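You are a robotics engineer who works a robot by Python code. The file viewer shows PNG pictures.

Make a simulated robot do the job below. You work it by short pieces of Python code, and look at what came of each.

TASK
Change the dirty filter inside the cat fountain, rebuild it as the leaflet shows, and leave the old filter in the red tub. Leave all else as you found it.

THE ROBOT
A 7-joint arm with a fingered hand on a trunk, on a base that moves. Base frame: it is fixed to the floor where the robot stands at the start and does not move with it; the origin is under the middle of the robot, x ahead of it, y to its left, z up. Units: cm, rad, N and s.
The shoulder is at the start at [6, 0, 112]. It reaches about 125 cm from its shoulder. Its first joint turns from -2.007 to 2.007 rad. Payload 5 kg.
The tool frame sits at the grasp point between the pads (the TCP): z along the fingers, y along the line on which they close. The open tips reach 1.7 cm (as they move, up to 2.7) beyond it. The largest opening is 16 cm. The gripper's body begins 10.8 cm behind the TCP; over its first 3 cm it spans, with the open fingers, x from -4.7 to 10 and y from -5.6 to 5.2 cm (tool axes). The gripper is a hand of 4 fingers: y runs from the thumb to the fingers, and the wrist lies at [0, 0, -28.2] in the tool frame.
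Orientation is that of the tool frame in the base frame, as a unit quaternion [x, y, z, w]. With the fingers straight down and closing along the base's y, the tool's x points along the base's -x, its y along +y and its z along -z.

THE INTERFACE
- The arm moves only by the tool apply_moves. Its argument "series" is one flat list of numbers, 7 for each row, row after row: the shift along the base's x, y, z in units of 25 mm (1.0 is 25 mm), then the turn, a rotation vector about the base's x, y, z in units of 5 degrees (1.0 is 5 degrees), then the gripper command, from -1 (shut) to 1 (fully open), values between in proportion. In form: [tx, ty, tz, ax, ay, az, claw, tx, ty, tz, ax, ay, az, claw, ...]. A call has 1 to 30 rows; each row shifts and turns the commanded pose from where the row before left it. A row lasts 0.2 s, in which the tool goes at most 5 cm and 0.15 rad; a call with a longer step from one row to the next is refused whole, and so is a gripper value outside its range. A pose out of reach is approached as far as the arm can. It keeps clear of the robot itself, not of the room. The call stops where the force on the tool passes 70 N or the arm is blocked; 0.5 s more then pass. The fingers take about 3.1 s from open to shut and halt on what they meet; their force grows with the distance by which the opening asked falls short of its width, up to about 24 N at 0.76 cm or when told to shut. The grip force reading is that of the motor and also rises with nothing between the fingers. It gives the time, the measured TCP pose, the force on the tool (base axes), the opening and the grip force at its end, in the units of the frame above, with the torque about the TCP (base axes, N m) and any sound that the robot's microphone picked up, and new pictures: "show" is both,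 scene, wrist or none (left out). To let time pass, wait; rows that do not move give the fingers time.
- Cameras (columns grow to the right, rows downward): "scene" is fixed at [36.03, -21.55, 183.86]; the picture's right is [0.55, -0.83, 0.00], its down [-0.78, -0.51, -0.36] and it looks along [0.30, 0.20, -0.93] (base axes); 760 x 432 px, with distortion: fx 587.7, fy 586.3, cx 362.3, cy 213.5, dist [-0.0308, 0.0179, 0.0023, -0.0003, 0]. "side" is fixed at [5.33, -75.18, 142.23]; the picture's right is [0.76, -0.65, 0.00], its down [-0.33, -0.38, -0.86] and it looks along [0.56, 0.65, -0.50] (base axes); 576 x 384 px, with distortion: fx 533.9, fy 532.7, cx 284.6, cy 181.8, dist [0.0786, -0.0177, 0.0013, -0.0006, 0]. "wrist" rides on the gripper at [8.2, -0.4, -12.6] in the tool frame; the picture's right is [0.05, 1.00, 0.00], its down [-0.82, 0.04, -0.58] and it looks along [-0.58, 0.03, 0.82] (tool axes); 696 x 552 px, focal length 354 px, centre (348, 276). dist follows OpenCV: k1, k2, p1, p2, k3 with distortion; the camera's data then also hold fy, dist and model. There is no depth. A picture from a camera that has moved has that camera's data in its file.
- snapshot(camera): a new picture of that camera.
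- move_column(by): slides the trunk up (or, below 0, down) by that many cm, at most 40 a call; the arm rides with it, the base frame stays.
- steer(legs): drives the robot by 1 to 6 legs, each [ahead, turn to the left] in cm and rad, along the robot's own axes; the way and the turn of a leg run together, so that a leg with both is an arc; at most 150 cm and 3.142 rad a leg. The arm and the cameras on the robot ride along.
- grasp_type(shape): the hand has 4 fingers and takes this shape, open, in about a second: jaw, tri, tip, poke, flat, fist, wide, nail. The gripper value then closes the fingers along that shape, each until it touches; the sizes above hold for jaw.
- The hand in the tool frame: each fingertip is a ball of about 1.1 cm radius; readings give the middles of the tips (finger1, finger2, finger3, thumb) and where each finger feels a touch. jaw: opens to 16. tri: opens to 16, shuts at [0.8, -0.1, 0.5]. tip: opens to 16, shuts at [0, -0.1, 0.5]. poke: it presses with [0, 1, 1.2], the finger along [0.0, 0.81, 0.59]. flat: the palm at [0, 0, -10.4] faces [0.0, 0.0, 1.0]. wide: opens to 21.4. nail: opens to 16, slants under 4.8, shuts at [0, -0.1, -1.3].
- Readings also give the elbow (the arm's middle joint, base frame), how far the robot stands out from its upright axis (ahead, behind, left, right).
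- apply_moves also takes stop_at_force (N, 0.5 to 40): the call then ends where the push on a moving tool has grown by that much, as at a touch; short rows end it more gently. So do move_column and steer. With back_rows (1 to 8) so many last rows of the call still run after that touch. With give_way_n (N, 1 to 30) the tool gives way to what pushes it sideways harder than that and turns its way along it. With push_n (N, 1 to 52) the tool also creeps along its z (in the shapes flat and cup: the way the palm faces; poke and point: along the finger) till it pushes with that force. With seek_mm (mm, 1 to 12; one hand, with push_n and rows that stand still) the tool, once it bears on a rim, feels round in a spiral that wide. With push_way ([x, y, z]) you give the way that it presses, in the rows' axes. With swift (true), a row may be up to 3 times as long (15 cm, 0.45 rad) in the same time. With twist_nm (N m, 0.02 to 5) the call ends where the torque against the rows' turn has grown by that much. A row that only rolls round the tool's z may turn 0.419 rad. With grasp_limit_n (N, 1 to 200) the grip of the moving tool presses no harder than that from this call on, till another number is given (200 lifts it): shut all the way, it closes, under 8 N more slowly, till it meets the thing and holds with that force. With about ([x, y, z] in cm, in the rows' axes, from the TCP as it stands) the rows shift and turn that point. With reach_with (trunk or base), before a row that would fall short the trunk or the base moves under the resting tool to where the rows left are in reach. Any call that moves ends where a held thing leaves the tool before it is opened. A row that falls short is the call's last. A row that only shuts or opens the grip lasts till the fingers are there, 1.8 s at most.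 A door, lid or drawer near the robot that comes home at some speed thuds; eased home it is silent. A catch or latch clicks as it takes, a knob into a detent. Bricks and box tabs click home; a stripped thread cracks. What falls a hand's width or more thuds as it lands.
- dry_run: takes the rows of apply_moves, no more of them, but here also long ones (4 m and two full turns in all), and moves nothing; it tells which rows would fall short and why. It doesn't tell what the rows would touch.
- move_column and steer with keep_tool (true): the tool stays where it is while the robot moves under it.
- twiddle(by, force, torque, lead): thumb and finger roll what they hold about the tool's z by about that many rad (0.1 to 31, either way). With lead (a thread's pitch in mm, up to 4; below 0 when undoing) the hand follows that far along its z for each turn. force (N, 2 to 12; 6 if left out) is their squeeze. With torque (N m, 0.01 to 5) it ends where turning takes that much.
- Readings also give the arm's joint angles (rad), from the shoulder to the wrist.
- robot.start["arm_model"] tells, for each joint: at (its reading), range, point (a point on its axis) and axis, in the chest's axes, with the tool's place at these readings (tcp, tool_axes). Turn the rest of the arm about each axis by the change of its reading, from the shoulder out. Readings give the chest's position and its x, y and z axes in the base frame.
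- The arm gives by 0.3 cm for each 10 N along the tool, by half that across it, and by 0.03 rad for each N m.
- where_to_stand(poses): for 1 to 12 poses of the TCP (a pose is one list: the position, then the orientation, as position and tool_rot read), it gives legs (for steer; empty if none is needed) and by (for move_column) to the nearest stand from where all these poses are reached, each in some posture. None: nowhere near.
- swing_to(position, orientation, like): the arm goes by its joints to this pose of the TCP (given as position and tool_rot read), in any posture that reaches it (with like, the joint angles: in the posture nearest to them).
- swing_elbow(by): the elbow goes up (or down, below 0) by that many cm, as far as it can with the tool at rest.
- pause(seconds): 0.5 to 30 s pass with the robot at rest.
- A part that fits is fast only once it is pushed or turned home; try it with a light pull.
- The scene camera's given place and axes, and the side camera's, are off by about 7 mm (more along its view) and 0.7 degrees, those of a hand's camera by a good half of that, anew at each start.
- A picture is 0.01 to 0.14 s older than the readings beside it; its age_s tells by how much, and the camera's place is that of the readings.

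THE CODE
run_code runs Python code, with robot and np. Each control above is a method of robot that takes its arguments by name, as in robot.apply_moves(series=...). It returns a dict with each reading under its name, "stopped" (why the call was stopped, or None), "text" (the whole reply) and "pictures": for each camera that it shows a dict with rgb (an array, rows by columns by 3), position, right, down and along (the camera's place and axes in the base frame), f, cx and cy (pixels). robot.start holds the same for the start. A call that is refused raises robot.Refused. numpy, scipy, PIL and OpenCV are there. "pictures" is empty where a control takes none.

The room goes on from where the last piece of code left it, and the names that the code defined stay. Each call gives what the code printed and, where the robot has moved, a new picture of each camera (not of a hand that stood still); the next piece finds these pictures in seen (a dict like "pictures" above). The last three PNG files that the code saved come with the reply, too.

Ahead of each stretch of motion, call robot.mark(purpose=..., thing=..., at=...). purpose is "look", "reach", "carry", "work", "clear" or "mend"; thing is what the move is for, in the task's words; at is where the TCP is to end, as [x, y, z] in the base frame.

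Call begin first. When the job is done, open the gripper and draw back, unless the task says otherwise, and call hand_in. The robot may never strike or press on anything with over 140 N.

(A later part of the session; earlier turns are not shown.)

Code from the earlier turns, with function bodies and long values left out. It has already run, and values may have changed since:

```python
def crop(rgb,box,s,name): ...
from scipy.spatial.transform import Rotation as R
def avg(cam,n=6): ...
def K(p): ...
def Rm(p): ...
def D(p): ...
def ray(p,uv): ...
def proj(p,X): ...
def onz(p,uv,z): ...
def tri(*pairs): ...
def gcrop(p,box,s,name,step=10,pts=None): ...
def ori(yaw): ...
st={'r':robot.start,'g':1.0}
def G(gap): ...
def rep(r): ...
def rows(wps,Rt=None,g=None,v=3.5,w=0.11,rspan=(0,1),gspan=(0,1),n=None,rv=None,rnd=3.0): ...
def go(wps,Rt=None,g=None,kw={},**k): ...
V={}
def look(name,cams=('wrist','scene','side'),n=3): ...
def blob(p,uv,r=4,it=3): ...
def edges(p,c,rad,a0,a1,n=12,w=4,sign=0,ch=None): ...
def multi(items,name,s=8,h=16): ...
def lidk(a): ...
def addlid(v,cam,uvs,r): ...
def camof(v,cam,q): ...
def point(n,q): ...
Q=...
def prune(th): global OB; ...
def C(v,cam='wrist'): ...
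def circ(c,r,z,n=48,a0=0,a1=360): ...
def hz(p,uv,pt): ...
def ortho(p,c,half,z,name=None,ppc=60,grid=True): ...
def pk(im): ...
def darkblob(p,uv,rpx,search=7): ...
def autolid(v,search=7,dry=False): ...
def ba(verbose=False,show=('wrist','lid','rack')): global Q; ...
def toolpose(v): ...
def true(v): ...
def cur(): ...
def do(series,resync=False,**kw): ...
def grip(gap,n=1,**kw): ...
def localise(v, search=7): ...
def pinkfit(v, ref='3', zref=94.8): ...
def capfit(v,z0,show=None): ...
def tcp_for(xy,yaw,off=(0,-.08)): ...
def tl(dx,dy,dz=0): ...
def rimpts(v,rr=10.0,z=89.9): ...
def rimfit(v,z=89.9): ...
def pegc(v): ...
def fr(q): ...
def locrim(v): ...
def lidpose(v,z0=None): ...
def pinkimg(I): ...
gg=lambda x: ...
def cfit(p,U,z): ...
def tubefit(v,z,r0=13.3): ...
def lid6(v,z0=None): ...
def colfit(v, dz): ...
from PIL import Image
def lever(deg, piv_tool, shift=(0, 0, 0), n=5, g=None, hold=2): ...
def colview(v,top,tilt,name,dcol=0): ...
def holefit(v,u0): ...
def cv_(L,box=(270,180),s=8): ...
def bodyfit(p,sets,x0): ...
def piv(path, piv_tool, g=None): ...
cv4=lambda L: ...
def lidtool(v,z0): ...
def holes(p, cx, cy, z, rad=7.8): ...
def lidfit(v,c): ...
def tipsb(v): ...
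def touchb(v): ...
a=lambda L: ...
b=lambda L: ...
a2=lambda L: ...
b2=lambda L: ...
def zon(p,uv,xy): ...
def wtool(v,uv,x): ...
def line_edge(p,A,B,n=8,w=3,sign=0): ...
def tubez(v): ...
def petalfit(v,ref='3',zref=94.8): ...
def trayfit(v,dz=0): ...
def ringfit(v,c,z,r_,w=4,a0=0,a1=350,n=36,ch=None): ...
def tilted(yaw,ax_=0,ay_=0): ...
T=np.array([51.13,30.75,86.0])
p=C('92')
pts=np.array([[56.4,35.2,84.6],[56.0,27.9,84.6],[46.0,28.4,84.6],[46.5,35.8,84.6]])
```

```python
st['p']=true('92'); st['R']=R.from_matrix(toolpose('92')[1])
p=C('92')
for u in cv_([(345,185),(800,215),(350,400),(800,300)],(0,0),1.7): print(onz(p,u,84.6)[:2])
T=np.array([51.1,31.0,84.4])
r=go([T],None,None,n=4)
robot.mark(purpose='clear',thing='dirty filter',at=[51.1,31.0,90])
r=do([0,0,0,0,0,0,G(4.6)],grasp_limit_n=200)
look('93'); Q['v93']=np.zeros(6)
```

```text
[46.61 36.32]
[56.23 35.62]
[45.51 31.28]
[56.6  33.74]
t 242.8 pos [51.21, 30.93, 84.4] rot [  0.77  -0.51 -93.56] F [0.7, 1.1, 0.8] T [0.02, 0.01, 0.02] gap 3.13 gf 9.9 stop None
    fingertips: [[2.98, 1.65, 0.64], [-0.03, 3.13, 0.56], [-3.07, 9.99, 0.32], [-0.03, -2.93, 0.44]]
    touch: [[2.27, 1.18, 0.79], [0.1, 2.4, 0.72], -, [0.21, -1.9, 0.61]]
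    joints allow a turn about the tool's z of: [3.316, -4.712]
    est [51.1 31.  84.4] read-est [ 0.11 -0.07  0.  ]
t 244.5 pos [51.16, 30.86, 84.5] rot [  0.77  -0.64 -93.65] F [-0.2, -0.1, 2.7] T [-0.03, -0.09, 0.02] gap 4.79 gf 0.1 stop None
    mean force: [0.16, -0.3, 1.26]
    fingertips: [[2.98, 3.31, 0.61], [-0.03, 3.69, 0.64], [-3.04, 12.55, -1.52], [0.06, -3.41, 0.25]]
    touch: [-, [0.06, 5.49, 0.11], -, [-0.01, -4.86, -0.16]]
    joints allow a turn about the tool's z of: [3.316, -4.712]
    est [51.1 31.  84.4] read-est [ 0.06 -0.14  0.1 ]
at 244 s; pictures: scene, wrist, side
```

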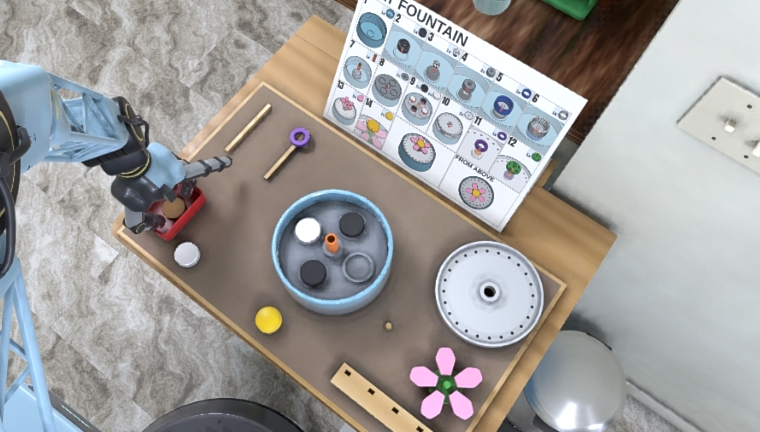

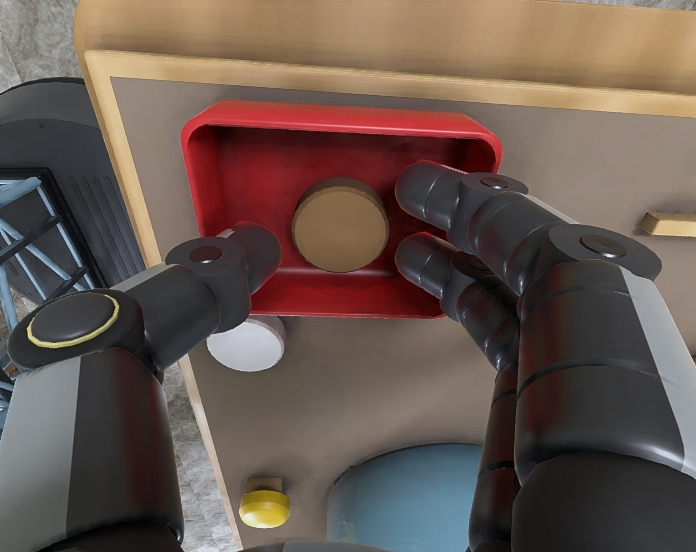

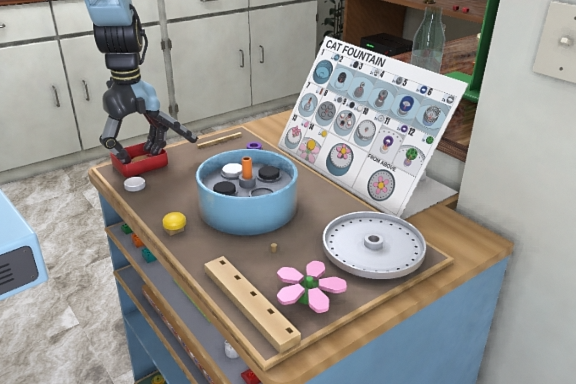

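```python
import inspect
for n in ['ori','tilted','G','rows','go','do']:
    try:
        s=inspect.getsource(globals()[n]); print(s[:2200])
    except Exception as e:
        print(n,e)
look('94')
for c in ('scene','side','wrist'):
    im=Image.fromarray(V['94'][c]['rgb']); im.resize((im.width*2,im.height*2),Image.BICUBIC).save(c+'.png')
```

```text
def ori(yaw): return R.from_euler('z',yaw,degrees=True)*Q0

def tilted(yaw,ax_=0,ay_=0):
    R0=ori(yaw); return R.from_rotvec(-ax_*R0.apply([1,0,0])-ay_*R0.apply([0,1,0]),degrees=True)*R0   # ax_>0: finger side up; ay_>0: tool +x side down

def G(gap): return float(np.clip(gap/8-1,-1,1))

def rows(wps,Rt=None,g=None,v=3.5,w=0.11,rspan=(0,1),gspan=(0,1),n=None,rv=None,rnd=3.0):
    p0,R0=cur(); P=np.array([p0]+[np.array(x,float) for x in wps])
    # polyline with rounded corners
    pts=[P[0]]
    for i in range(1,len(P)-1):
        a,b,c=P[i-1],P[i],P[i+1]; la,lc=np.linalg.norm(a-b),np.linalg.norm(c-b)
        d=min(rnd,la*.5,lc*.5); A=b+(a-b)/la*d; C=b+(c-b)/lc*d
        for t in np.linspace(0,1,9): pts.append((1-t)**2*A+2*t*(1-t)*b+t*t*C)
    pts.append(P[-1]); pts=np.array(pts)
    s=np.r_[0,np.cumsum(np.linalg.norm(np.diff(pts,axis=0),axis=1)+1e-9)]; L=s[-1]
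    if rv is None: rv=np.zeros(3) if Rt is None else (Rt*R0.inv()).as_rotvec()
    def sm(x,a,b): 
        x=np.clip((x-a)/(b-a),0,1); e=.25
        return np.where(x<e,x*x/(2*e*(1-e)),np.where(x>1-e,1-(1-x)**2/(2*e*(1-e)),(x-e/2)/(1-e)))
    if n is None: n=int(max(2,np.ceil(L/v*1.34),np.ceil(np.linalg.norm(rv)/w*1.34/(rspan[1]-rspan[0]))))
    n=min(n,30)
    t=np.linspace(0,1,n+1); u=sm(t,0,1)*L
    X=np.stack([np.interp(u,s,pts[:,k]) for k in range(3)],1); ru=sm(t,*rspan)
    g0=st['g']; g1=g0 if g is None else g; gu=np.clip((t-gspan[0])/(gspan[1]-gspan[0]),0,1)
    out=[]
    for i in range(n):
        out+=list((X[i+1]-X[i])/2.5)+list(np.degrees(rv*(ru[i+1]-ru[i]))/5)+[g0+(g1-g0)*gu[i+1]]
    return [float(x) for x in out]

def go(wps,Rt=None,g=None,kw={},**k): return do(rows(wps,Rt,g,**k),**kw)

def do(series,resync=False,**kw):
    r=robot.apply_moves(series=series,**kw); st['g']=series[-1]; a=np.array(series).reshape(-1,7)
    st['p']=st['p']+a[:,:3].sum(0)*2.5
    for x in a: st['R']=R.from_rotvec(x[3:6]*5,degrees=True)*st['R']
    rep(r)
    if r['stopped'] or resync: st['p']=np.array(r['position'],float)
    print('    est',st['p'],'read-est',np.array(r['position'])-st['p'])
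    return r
at 244 s; pictures: scene.png, side.png, wrist.png
```

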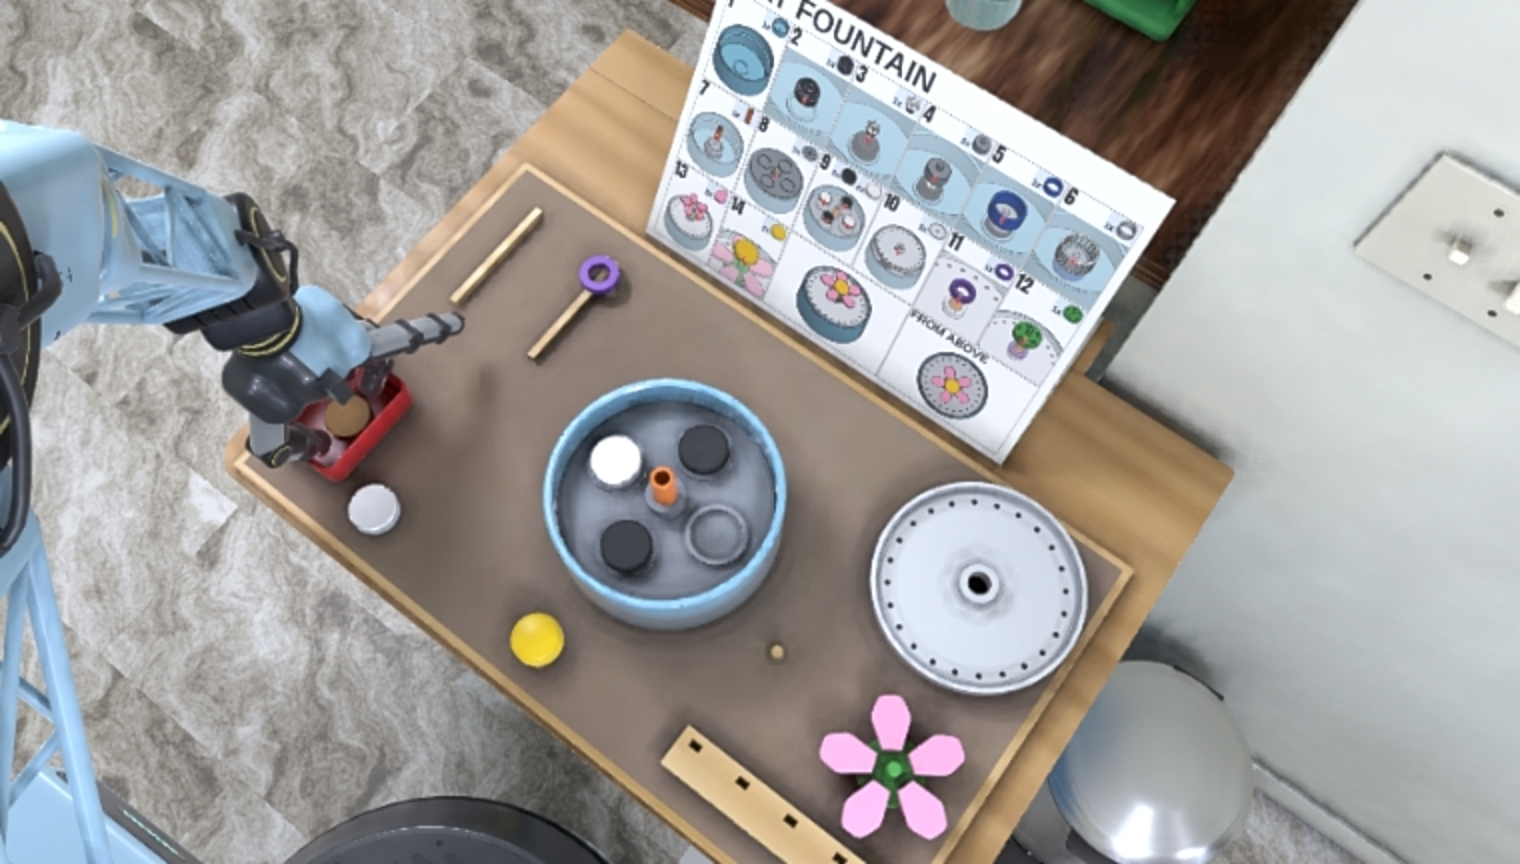

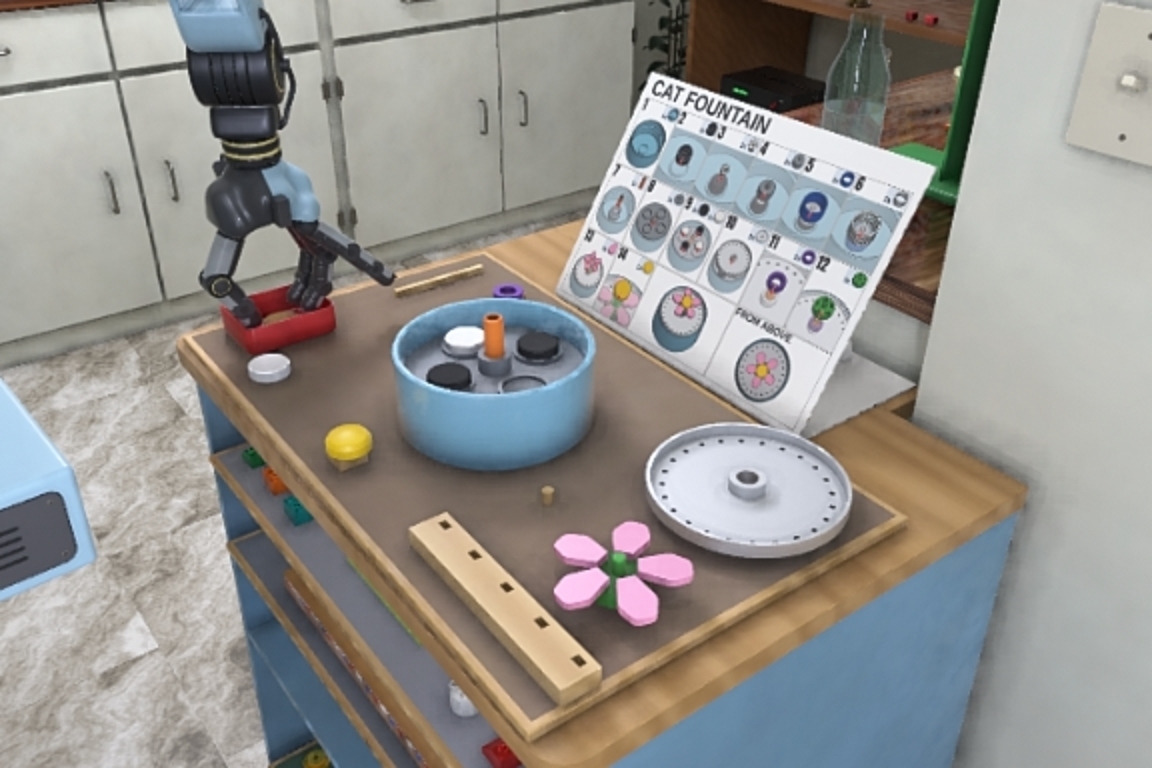

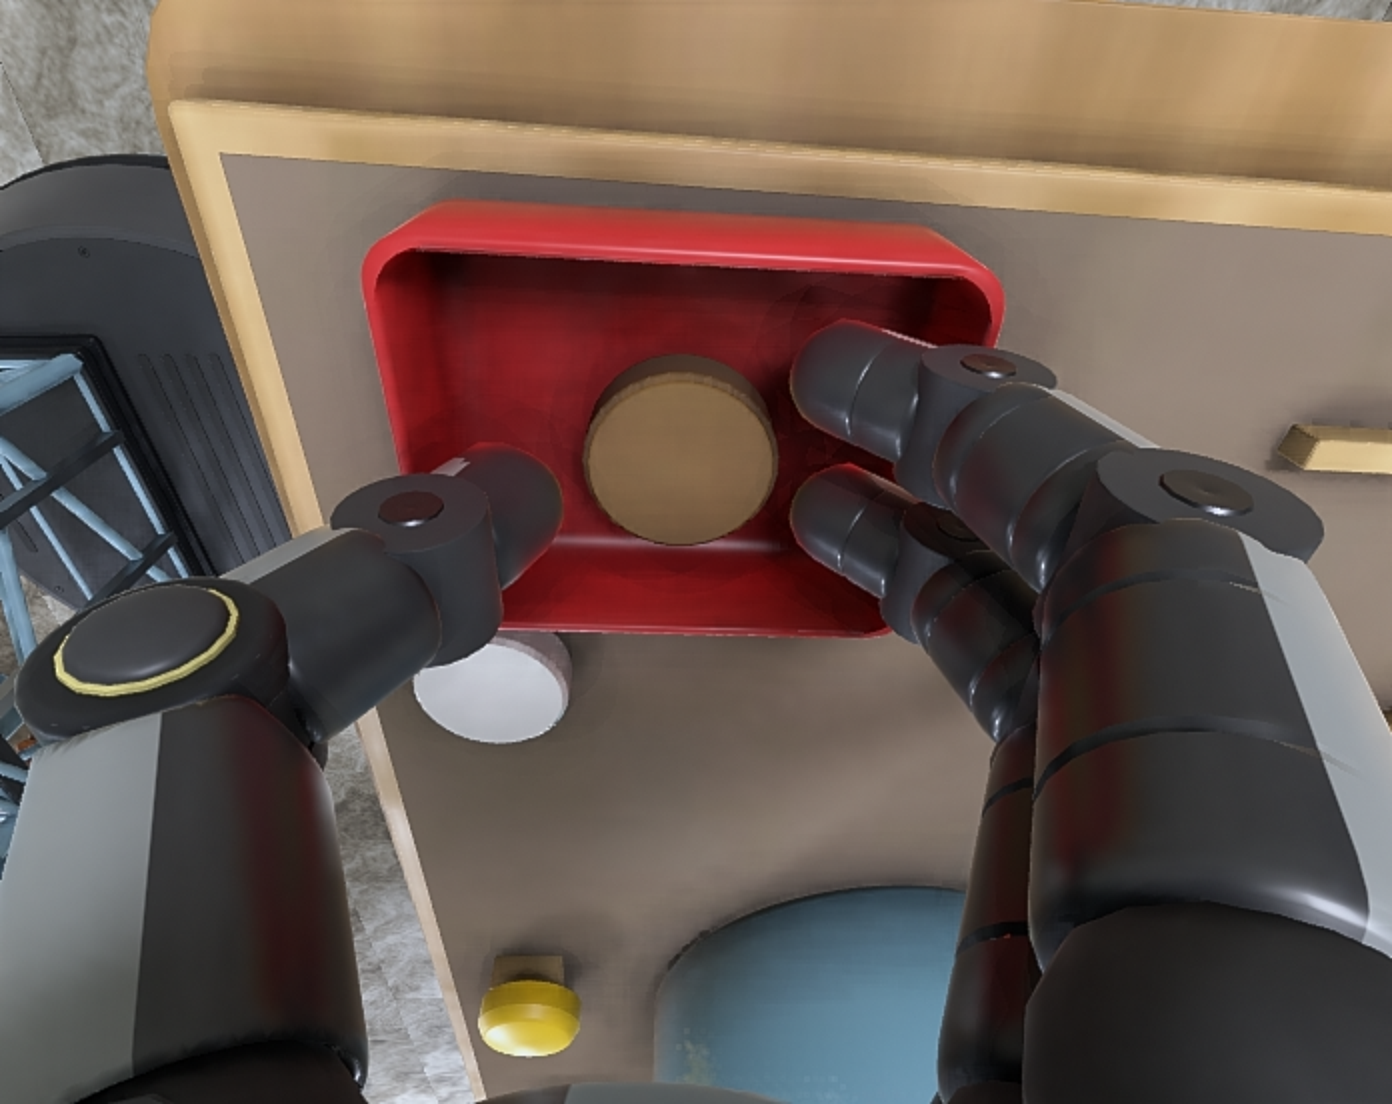

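```python
for k,v in V.items():
    r=v.get('r')
    if r is None: continue
    if r.get('shape') in ('jaw','tri','wide'):
        print(k,r['t'],r['shape'],'gap',r['finger_gap'],'gf',r['grasp_force'],r['fingertips'],[None if t is None else 1 for t in r.get('touch',[])])
print(list(V.keys()))
gcrop(V['94']['scene'],(320,0,590,235),5,'a.png',step=0)
```

```text
0 0.0 jaw gap 16.01 gf 0.1 [[3.07, 8.96, 0.67], [0.05, 9.02, 0.66], [-2.99, 9.0, 0.68], [-0.06, -9.3, 0.33]] []
49 111.4 jaw gap 4.97 gf 0.0 [[3.07, 3.46, 0.54], [-0.01, 3.51, 0.61], [-3.0, 3.51, 0.58], [0.01, -3.72, 0.37]] []
50 113.8 jaw gap 3.25 gf 3.2 [[2.97, 2.64, 0.57], [0.04, 2.93, 0.61], [-2.99, 2.42, 0.61], [0.06, -2.84, 0.4]] [None, 1, None, 1]
51 115.8 jaw gap 2.43 gf 18.3 [[2.98, 1.41, 0.26], [0.02, 3.07, 0.75], [-3.02, 1.32, 0.3], [-0.01, -2.36, 0.27]] [None, 1, None, 1]
52 117.5 jaw gap 2.45 gf 18.0 [[2.98, 1.6, 0.4], [0.02, 3.07, 0.75], [-2.97, 1.41, 0.38], [-0.01, -2.36, 0.27]] [1, 1, None, 1]
53 120.0 jaw gap 2.44 gf 17.6 [[3.01, 1.48, 0.35], [0.02, 3.07, 0.75], [-2.97, 1.41, 0.38], [0.01, -2.28, 0.38]] [1, 1, None, 1]
54 121.8 jaw gap 2.47 gf 18.1 [[3.02, 1.76, 0.37], [0.02, 3.07, 0.75], [-2.97, 1.41, 0.38], [0.01, -2.28, 0.38]] [1, 1, None, 1]
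55 125.2 jaw gap 2.4 gf 15.4 [[3.04, 1.63, 0.32], [0.02, 3.07, 0.75], [-2.97, 1.41, 0.38], [0.01, -2.28, 0.38]] [None, 1, None, 1]
56 128.3 jaw gap 2.71 gf 0.1 [[3.08, 1.72, 0.44], [0.03, 3.27, 0.71], [-3.0, 1.62, 0.37], [0.02, -2.62, 0.33]] [None, 1, None, 1]
57 130.4 jaw gap 2.78 gf 0.3 [[3.08, 1.72, 0.44], [0.03, 3.27, 0.71], [-3.0, 1.62, 0.37], [-0.07, -2.46, 0.39]] [None, 1, None, 1]
58 135.9 jaw gap 4.74 gf 0.1 [[3.07, 3.44, 0.58], [-0.01, 3.54, 0.59], [-3.03, 3.37, 0.51], [0.01, -3.67, 0.41]] []
59 138.8 jaw gap 2.29 gf 23.5 [[3.0, 1.21, 0.34], [0.02, 3.0, 0.71], [-3.01, 1.12, 0.29], [0.0, -2.0, 0.26]] [None, 1, None, 1]
60 141.7 jaw gap 3.77 gf 0.0 [[2.98, 2.92, 0.52], [-0.06, 3.01, 0.6], [-2.99, 2.84, 0.61], [0.0, -3.19, 0.39]] [None, 1, None, 1]
61 143.4 jaw gap 2.38 gf 14.6 [[2.99, 1.25, 0.24], [0.07, 2.9, 0.67], [-2.94, 1.26, 0.36], [-0.02, -2.2, 0.22]] [None, 1, None, 1]
62 145.5 jaw gap 2.04 gf 0.1 [[3.03, 2.06, 0.6], [-0.05, 2.08, 0.55], [-3.0, 1.95, 0.6], [-0.04, -2.33, 0.35]] [None, 1, None, None]
63 149.5 jaw gap 2.45 gf 0.0 [[3.06, 1.59, 0.55], [-0.06, 2.65, 0.68], [-2.98, 1.19, 0.58], [0.03, -2.86, 0.42]] [None, 1, None, None]
64 151.0 jaw gap 1.98 gf 3.0 [[3.01, 0.89, 0.66], [0.02, 2.57, 0.71], [-2.97, 0.66, 0.59], [0.04, -2.8, 0.34]] [None, 1, None, 1]
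65 152.3 jaw gap 1.52 gf 4.4 [[2.93, 0.77, 0.58], [0.03, 2.13, 0.56], [-3.04, 0.51, 0.57], [0.0, -2.37, 0.25]] []
66 152.3 jaw gap 1.52 gf 4.4 [[2.93, 0.77, 0.58], [0.03, 2.13, 0.56], [-3.04, 0.51, 0.57], [0.0, -2.37, 0.25]] []
67 156.0 jaw gap 10.62 gf 0.0 [[3.1, 6.63, 0.72], [-0.03, 6.83, 0.61], [-3.01, 6.61, 0.74], [0.03, -6.63, 0.46]] []
68 157.9 jaw gap 12.41 gf 0.1 [[3.01, 7.17, 0.62], [0.01, 7.14, 0.61], [-3.02, 7.25, 0.72], [-0.05, -7.42, 0.49]] [1, None, 1, None]
69 159.8 jaw gap 10.67 gf 0.8 [[2.98, 6.36, 0.61], [0.01, 6.62, 0.63], [-3.03, 6.3, 0.67], [0.02, -6.52, 0.41]] [1, 1, 1, 1]
70 161.9 jaw gap 9.88 gf 10.9 [[3.03, 5.89, 0.62], [-0.04, 6.57, 0.61], [-2.99, 5.79, 0.52], [-0.01, -5.79, 0.4]] [None, 1, None, 1]
87 224.4 tri gap 15.97 gf 0.1 [[2.96, 9.21, 0.63], [0.04, 8.7, 0.69], [-2.91, 12.56, -1.5], [0.02, -8.79, 0.58]] []
88 227.8 tri gap 5.07 gf 0.1 [[2.98, 3.55, 0.64], [0.03, 3.64, 0.62], [-3.0, 12.39, -1.42], [0.05, -3.88, 0.36]] []
89 231.0 tri gap 3.19 gf 6.8 [[2.97, 2.15, 0.62], [0.02, 2.99, 0.57], [-2.86, 11.85, -0.83], [-0.01, -2.91, 0.36]] [1, 1, None, 1]
90 235.5 tri gap 3.17 gf 6.7 [[3.01, 1.79, 0.69], [0.07, 3.21, 0.71], [-3.01, 11.95, -0.94], [0.0, -3.26, 0.38]] [1, 1, None, 1]
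91 237.3 tri gap 3.14 gf 9.2 [[3.04, 1.77, 0.55], [-0.01, 3.08, 0.63], [-3.07, 9.99, 0.32], [0.02, -3.02, 0.44]] [1, 1, None, 1]
92 241.6 tri gap 3.07 gf 9.9 [[3.04, 1.61, 0.59], [0.0, 3.06, 0.7], [-3.07, 9.99, 0.32], [-0.03, -2.93, 0.44]] [1, 1, None, 1]
93 244.5 tri gap 4.79 gf 0.1 [[2.98, 3.31, 0.61], [-0.03, 3.69, 0.64], [-3.04, 12.55, -1.52], [0.06, -3.41, 0.25]] [None, 1, None, 1]
94 244.5 tri gap 4.79 gf 0.1 [[2.98, 3.31, 0.61], [-0.03, 3.69, 0.64], [-3.04, 12.55, -1.52], [0.06, -3.41, 0.25]] [None, 1, None, 1]
['0', '1', '2', '3', '4', '5', '6', '7', '8', '9', '10', '11', '12', '13', '14', '15', '16', '17', '18', '19', '20', '21_0', '21_1', '21_2', '22', '23', '24', '25', '26', '27', '28', '29', '30', '31', '32', '33', '34', '35', '36', '37', '38', '39', '40', '41', '42', '43', '44', '45', '46', '47', '48', '49', '50', '51', '52', '53', '54', '55', '56', '57', '58', '59', '60', '61', '62', '63', '64', '65', '66', '67', '68', '69', '70', '71', '72', '73', '74', '75', '76', '77', '78', '790', '791', '80', '81', '82', '83', '84', '85', '86', '87', '88', '89', '90', '91', '92', '93', '94']
at 244 s; pictures: a.png
```

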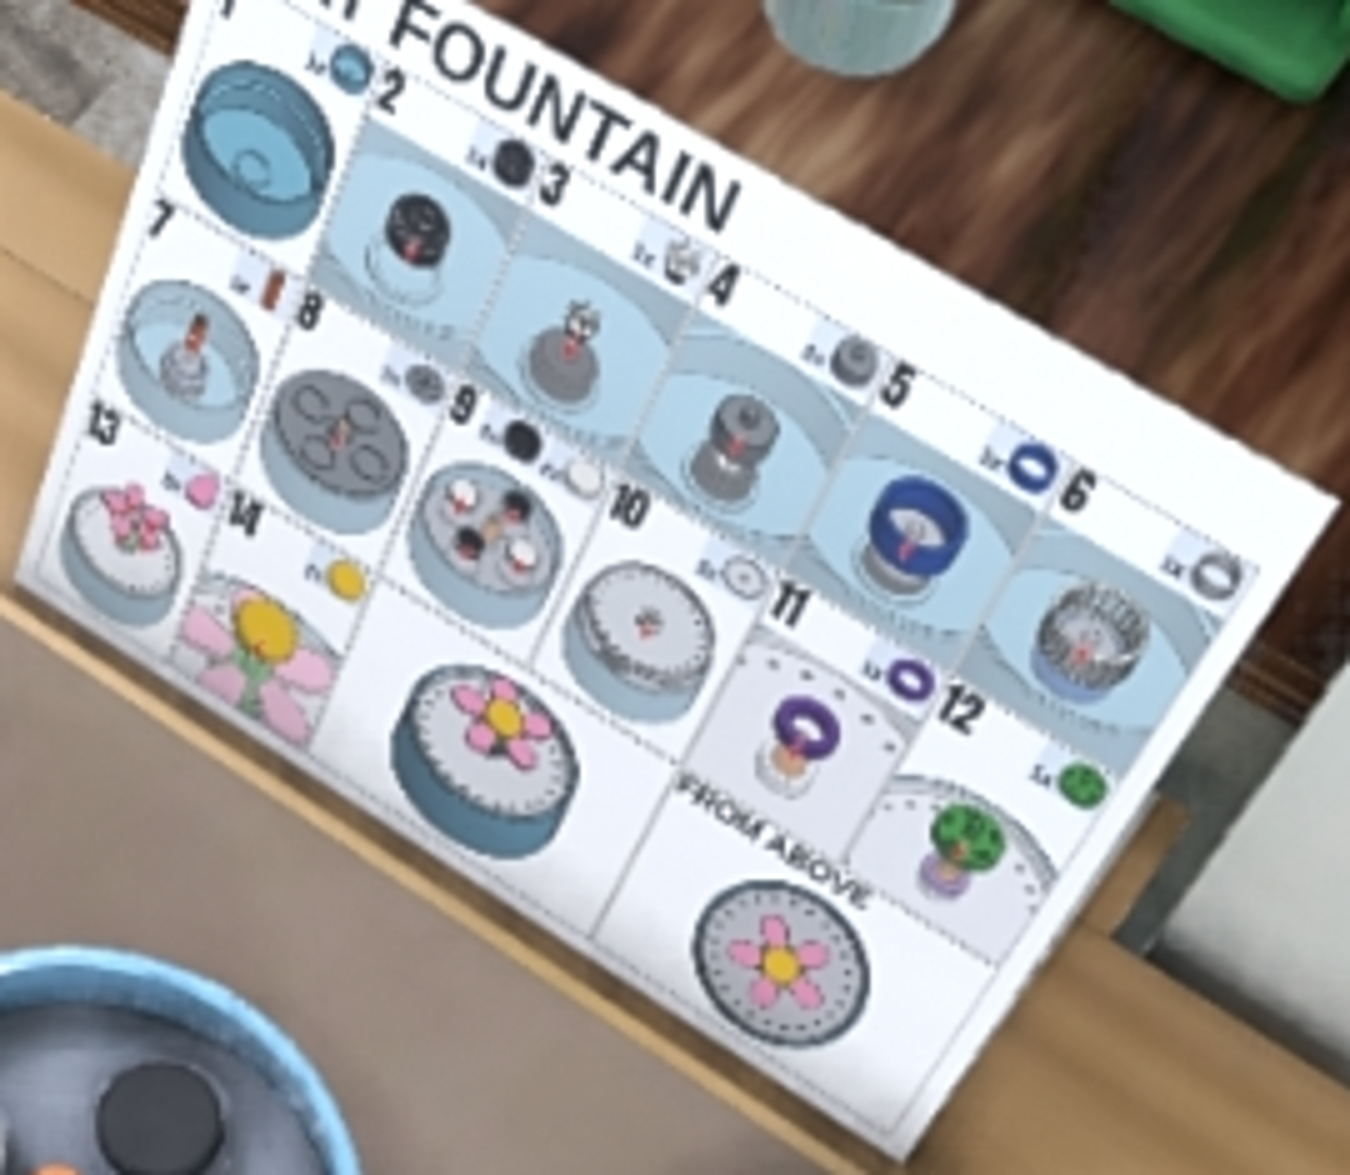

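```python
RT=tilted(-138.7,4,-9)
print(RT.apply([3,2.8,.6]),RT.apply([0,2.9,.7]),RT.apply([-3,2.8,.6]),RT.apply([0,-2.8,.33]))
TC=np.array([59.87,0.76])
off=RT.apply([0,0.1,0.5]); PT=np.r_[TC-off[:2],89.3]; print(PT)
robot.mark(purpose='clear',thing='old filter',at=[51.1,31.0,91.0])
s=rows([(51.1,31.0,92),(55,19,98),(PT[0],PT[1],98)],RT,v=4.2,rspan=(.22,1),rnd=4)
print(len(s)//7, robot.dry_run(series=s)['text'][:300])
k=5
do(s[:7*k]) if False else None
robot.mark(purpose='reach',thing='filter tray',at=[float(PT[0]),float(PT[1]),89.3])
do(s)
rep(robot.grasp_type(shape='jaw')); st['g']=1
look('95'); print(locrim('95'),st['p'])
Image.fromarray(V['95']['wrist']['rgb']).resize((1392,1104),Image.BICUBIC).save('w.png')
```

```text
[ 4.15 -0.11  0.07] [ 2.01 -2.15 -0.49] [-0.29 -4.05 -0.87] [-1.78  2.13 -0.52]
[59.72  0.81 89.3 ]
13 every row is in reach
fingertips at the last pose, as now bent (base frame): [[64.4, 0.3, 98.1], [62.4, -1.9, 97.7], [65.6, -10.7, 99.9], [57.7, 3.4, 97.5]]
t 247.5 pos [59.84, 0.71, 98.06] rot [  12.61   -0.89 -138.45] F [0.2, -0.4, 0.0] T [0.0, 0.0, -0.01] gap 4.56 gf 0.0 stop None
    fingertips: [[2.98, 3.31, 0.61], [0.03, 3.33, 0.61], [-3.04, 12.55, -1.52], [-0.04, -3.44, 0.38]]
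    joints allow a turn about the tool's z of: [3.142, -4.887]
    est [59.72  0.81 98.  ] read-est [ 0.12 -0.1   0.06]
t 248.4 pos [59.84, 0.75, 98.07] rot [  12.6    -1.04 -138.35] F [-0.5, -0.8, 0.6] T [0.0, -0.01, -0.02] gap 15.93 gf 0.1 stop None
    fingertips: [[2.98, 8.66, 0.66], [-0.03, 8.73, 0.81], [-2.96, 9.15, 0.56], [-0.01, -8.86, 0.58]]
[59.83  0.7  98.1 ] [59.72  0.81 98.  ]
at 248 s; pictures: scene, wrist, side, w.png
```

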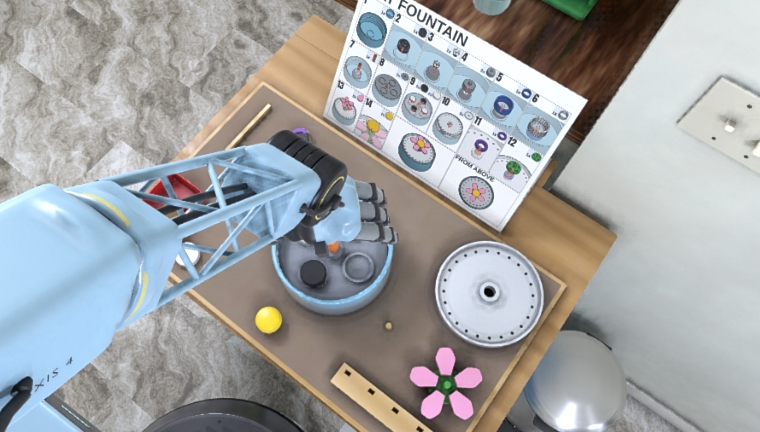

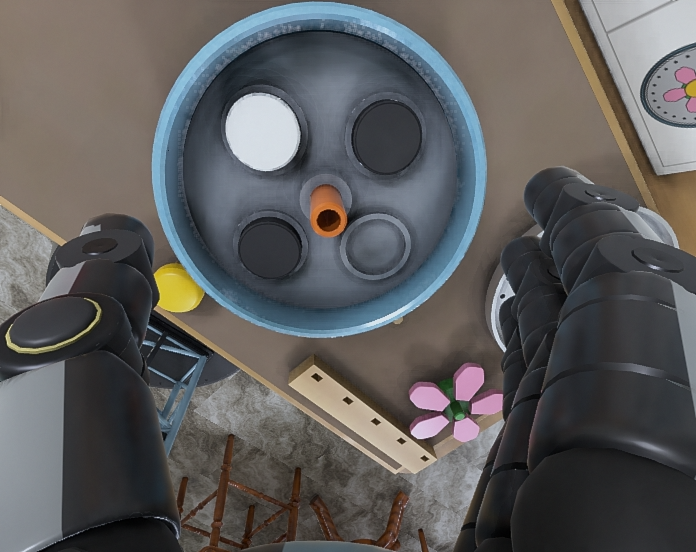

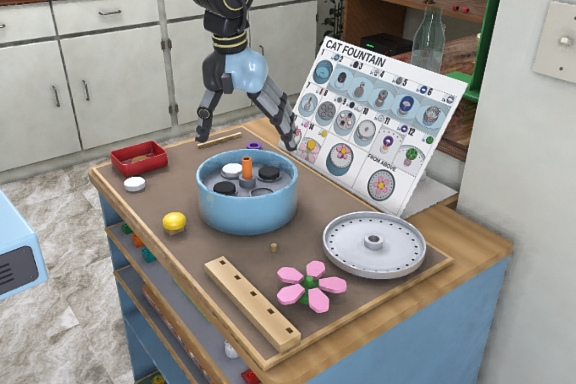

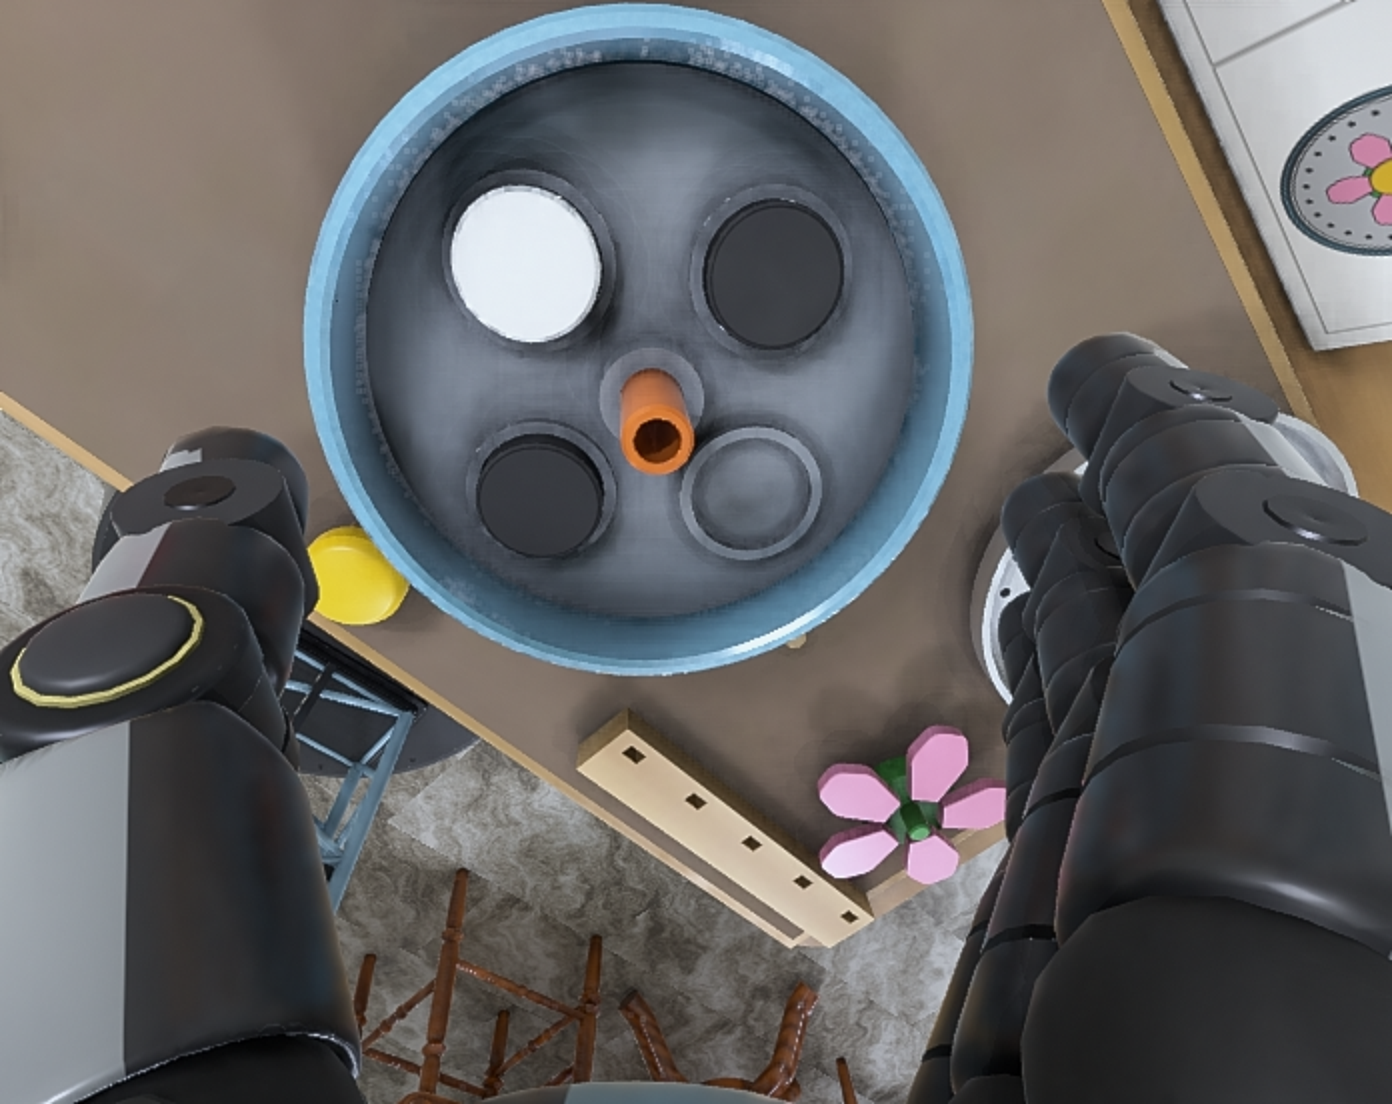

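```python
print('boss',ringfit('95',TC,88.8,1.68,w=3,a0=-50,a1=130)[0])
print('well',ringfit('95',(59.51,-4.47),87.4,2.65,w=2)[0], ringfit('95',(59.51,-4.47),87.4,2.25,w=2)[0])
print('tube',tubefit('95',92.85))
print(trayfit('95',-.15))
st['p']=true('95')
off=RT.apply([0,0.06,0.5]); PT=np.r_[TC-off[:2],89.3]
robot.mark(purpose='reach',thing='filter tray',at=[float(x) for x in PT])
go([(PT[0],PT[1],90.3)],None,G(4.1),n=14,gspan=(0,.85))
look('96'); print(locrim('96'),st['p']); print(tipsb('96'))
Image.fromarray(V['96']['wrist']['rgb']).resize((1392,1104),Image.BICUBIC).save('w.png')
```

```text
boss [59.9   0.73  1.69]
well [59.52 -4.6   2.65] [59.51 -4.58  2.25]
tube (array([59.9 ,  0.71, 92.91]), array([59.88,  0.69,  0.64]))
{'white': array([60.24,  6.12,  2.2 ]), 'blackF': array([54.65,  1.17,  2.27]), 'blackB': array([65.24,  0.44,  2.23])}
t 251.7 pos [59.82, 0.97, 90.2] rot [  12.6    -1.04 -138.35] F [-0.8, 0.1, 0.6] T [0.01, -0.02, -0.02] gap 3.97 gf 0.0 stop None
    fingertips: [[3.05, 3.02, 0.66], [-0.05, 3.02, 0.6], [-2.96, 2.88, 0.54], [-0.04, -3.14, 0.44]]
    joints allow a turn about the tool's z of: [3.316, -4.887]
    est [59.75  0.78 90.3 ] read-est [ 0.07  0.19 -0.1 ]
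[59.73  0.86 90.21] [59.75  0.78 90.3 ]
[[64.07  0.61 90.25]
 [61.77 -1.42 89.83]
 [59.51 -3.22 89.43]
 [57.73  3.23 89.54]]
at 252 s; pictures: scene, wrist, side, w.png
```

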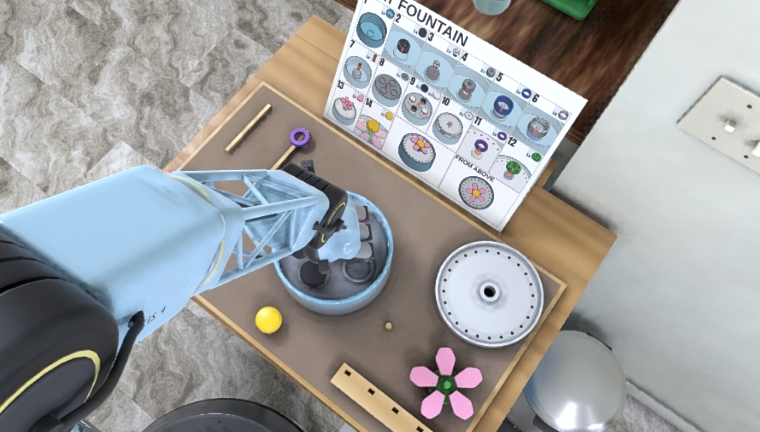

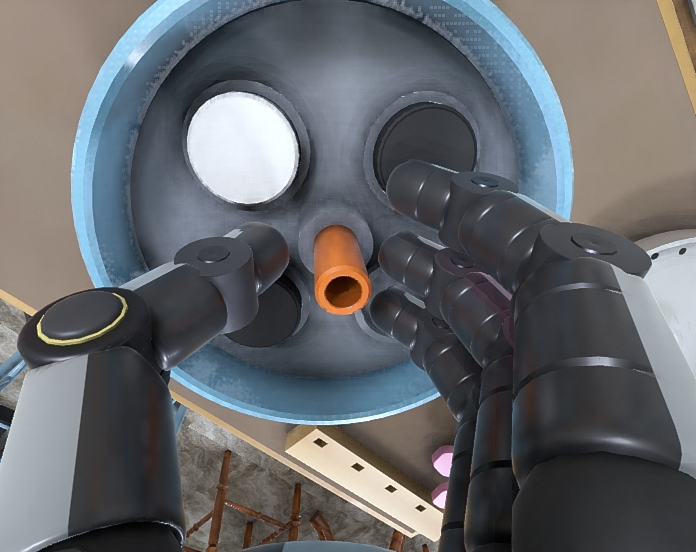

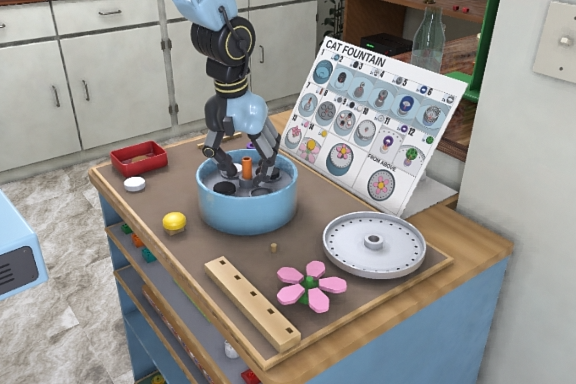

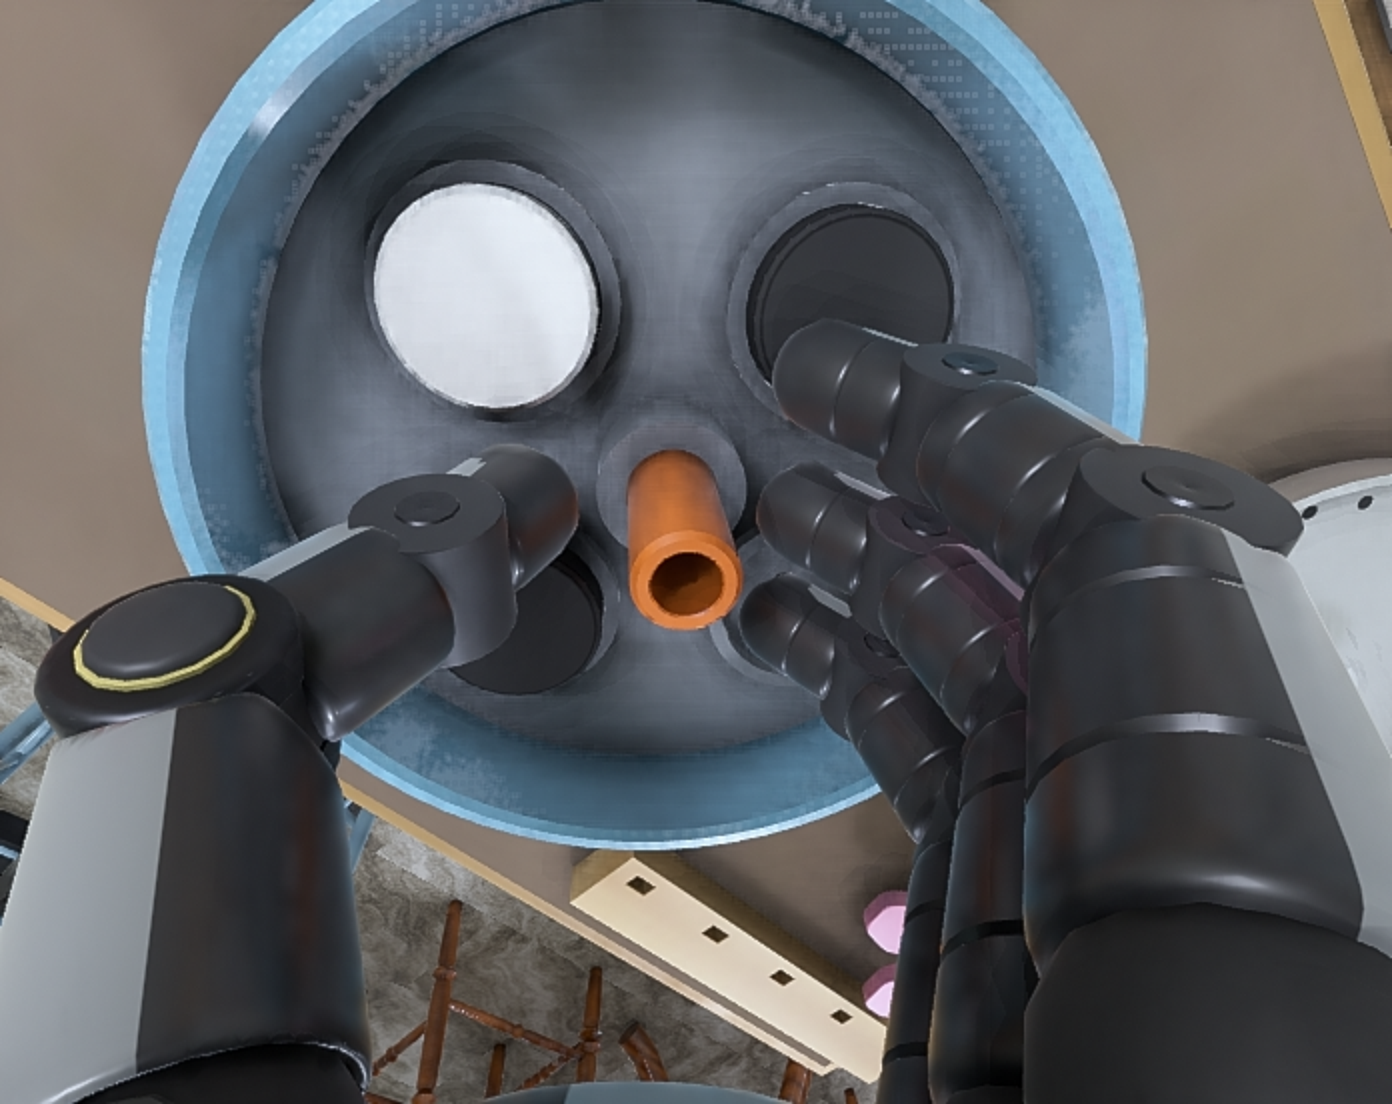

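```python
st['p']=true('96'); u_=np.array([.660,-.751,0]); w_=np.array([.751,.660,0])
P1=st['p']+.11*u_+np.array([0,0,-.95])
go([P1],None,G(3.7),n=5,kw=dict(stop_at_force=2.0))
look('97'); print(locrim('97'),st['p']); print(tipsb('97'),touchb('97'))
```

```text
t 253.4 pos [59.82, 0.85, 89.39] rot [  12.6    -1.19 -138.35] F [0.7, 0.2, 1.4] T [-0.03, -0.03, -0.02] gap 3.89 gf 0.0 stop stopped in row 5: the force on the tool changed by as much as was asked; the commanded pose now lies on the row's line, as far along as the tool got
    fingertips: [[3.07, 2.87, 0.62], [-0.03, 2.89, 0.64], [-2.98, 2.96, 0.61], [-0.04, -3.14, 0.44]]
    touch: [[2.34, 2.81, 1.87], -, -, -]
    joints allow a turn about the tool's z of: [3.316, -4.887]
    stopped in row 5: the force on the tool changed by as much as was asked; the commanded pose now lies on the row's line, as far along as the tool got
    est [59.82  0.85 89.39] read-est [0. 0. 0.]
[59.88  0.77 89.46] [59.82  0.85 89.39]
[[64.13  0.64 89.54]
 [61.85 -1.4  89.04]
 [59.71 -3.39 88.63]
 [57.88  3.13 88.79]] [array([63.75,  0.26, 88.19]), None, None, None]
at 253 s; pictures: scene, wrist, side
```

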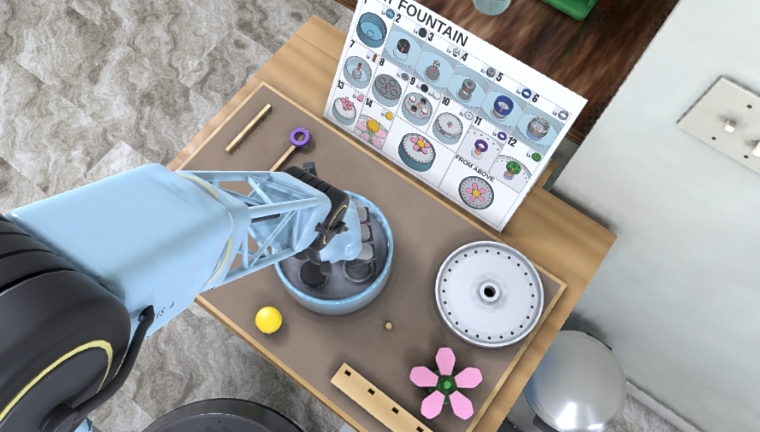

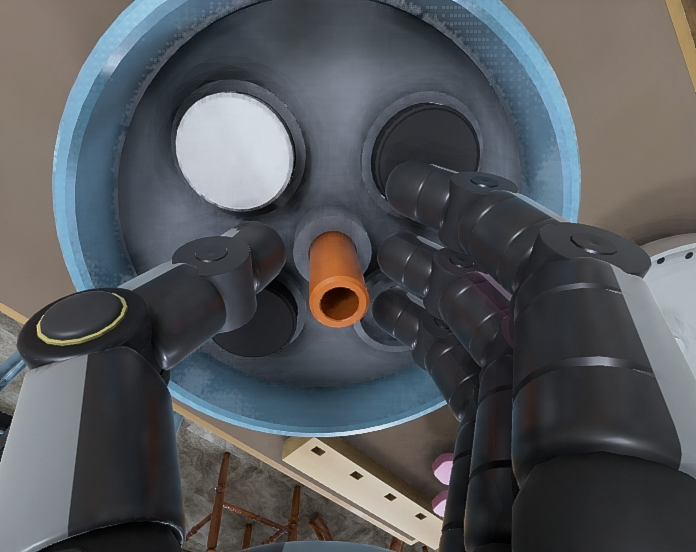

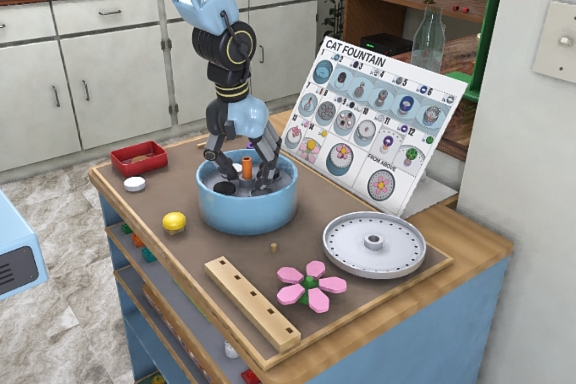

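```python
st['p']=true('97')
d=-.10*u_-.05*w_+np.array([0,0,-.10])
do([*(d*.3/2.5),0,0,0,G(3.3),*(d*.7/2.5),0,0,0,G(2.95),0,0,0,0,0,0,G(2.85)])
look('98'); print(locrim('98'),st['p']); print(tipsb('98'),touchb('98'))
Image.fromarray(V['98']['wrist']['rgb']).resize((1392,1104),Image.BICUBIC).save('w.png')
print('boss',ringfit('98',TC,88.8,1.68,w=3,a0=-10,a1=90)[0]); print(trayfit('98',-.15))
```

```text
t 254.9 pos [59.76, 0.84, 89.36] rot [  12.61   -1.19 -138.3 ] F [0.5, 0.5, 2.8] T [0.01, -0.01, 0.03] gap 2.85 gf 5.7 stop None
    fingertips: [[3.03, 2.32, 0.57], [0.0, 2.82, 0.71], [-2.98, 2.44, 0.61], [0.03, -2.5, 0.25]]
    touch: [-, [-0.11, 1.96, 0.96], -, [-0.14, -1.39, 0.7]]
    joints allow a turn about the tool's z of: [3.316, -4.887]
    est [59.78  0.81 89.36] read-est [-0.02  0.03 -0.  ]
[59.73  0.83 89.42] [59.78  0.81 89.36]
[[63.58  1.09 89.5 ]
 [61.69 -1.27 88.93]
 [59.22 -2.94 88.55]
 [58.16  2.74 88.99]] [None, array([61.09, -0.68, 88.61]), None, array([58.83,  1.81, 88.61])]
boss [59.69  0.63  1.9 ]
{'white': array([60.32,  6.01,  2.18]), 'blackF': array([54.58,  0.91,  2.18]), 'blackB': array([65.34,  0.35,  2.23])}
at 255 s; pictures: scene, wrist, side, w.png
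```

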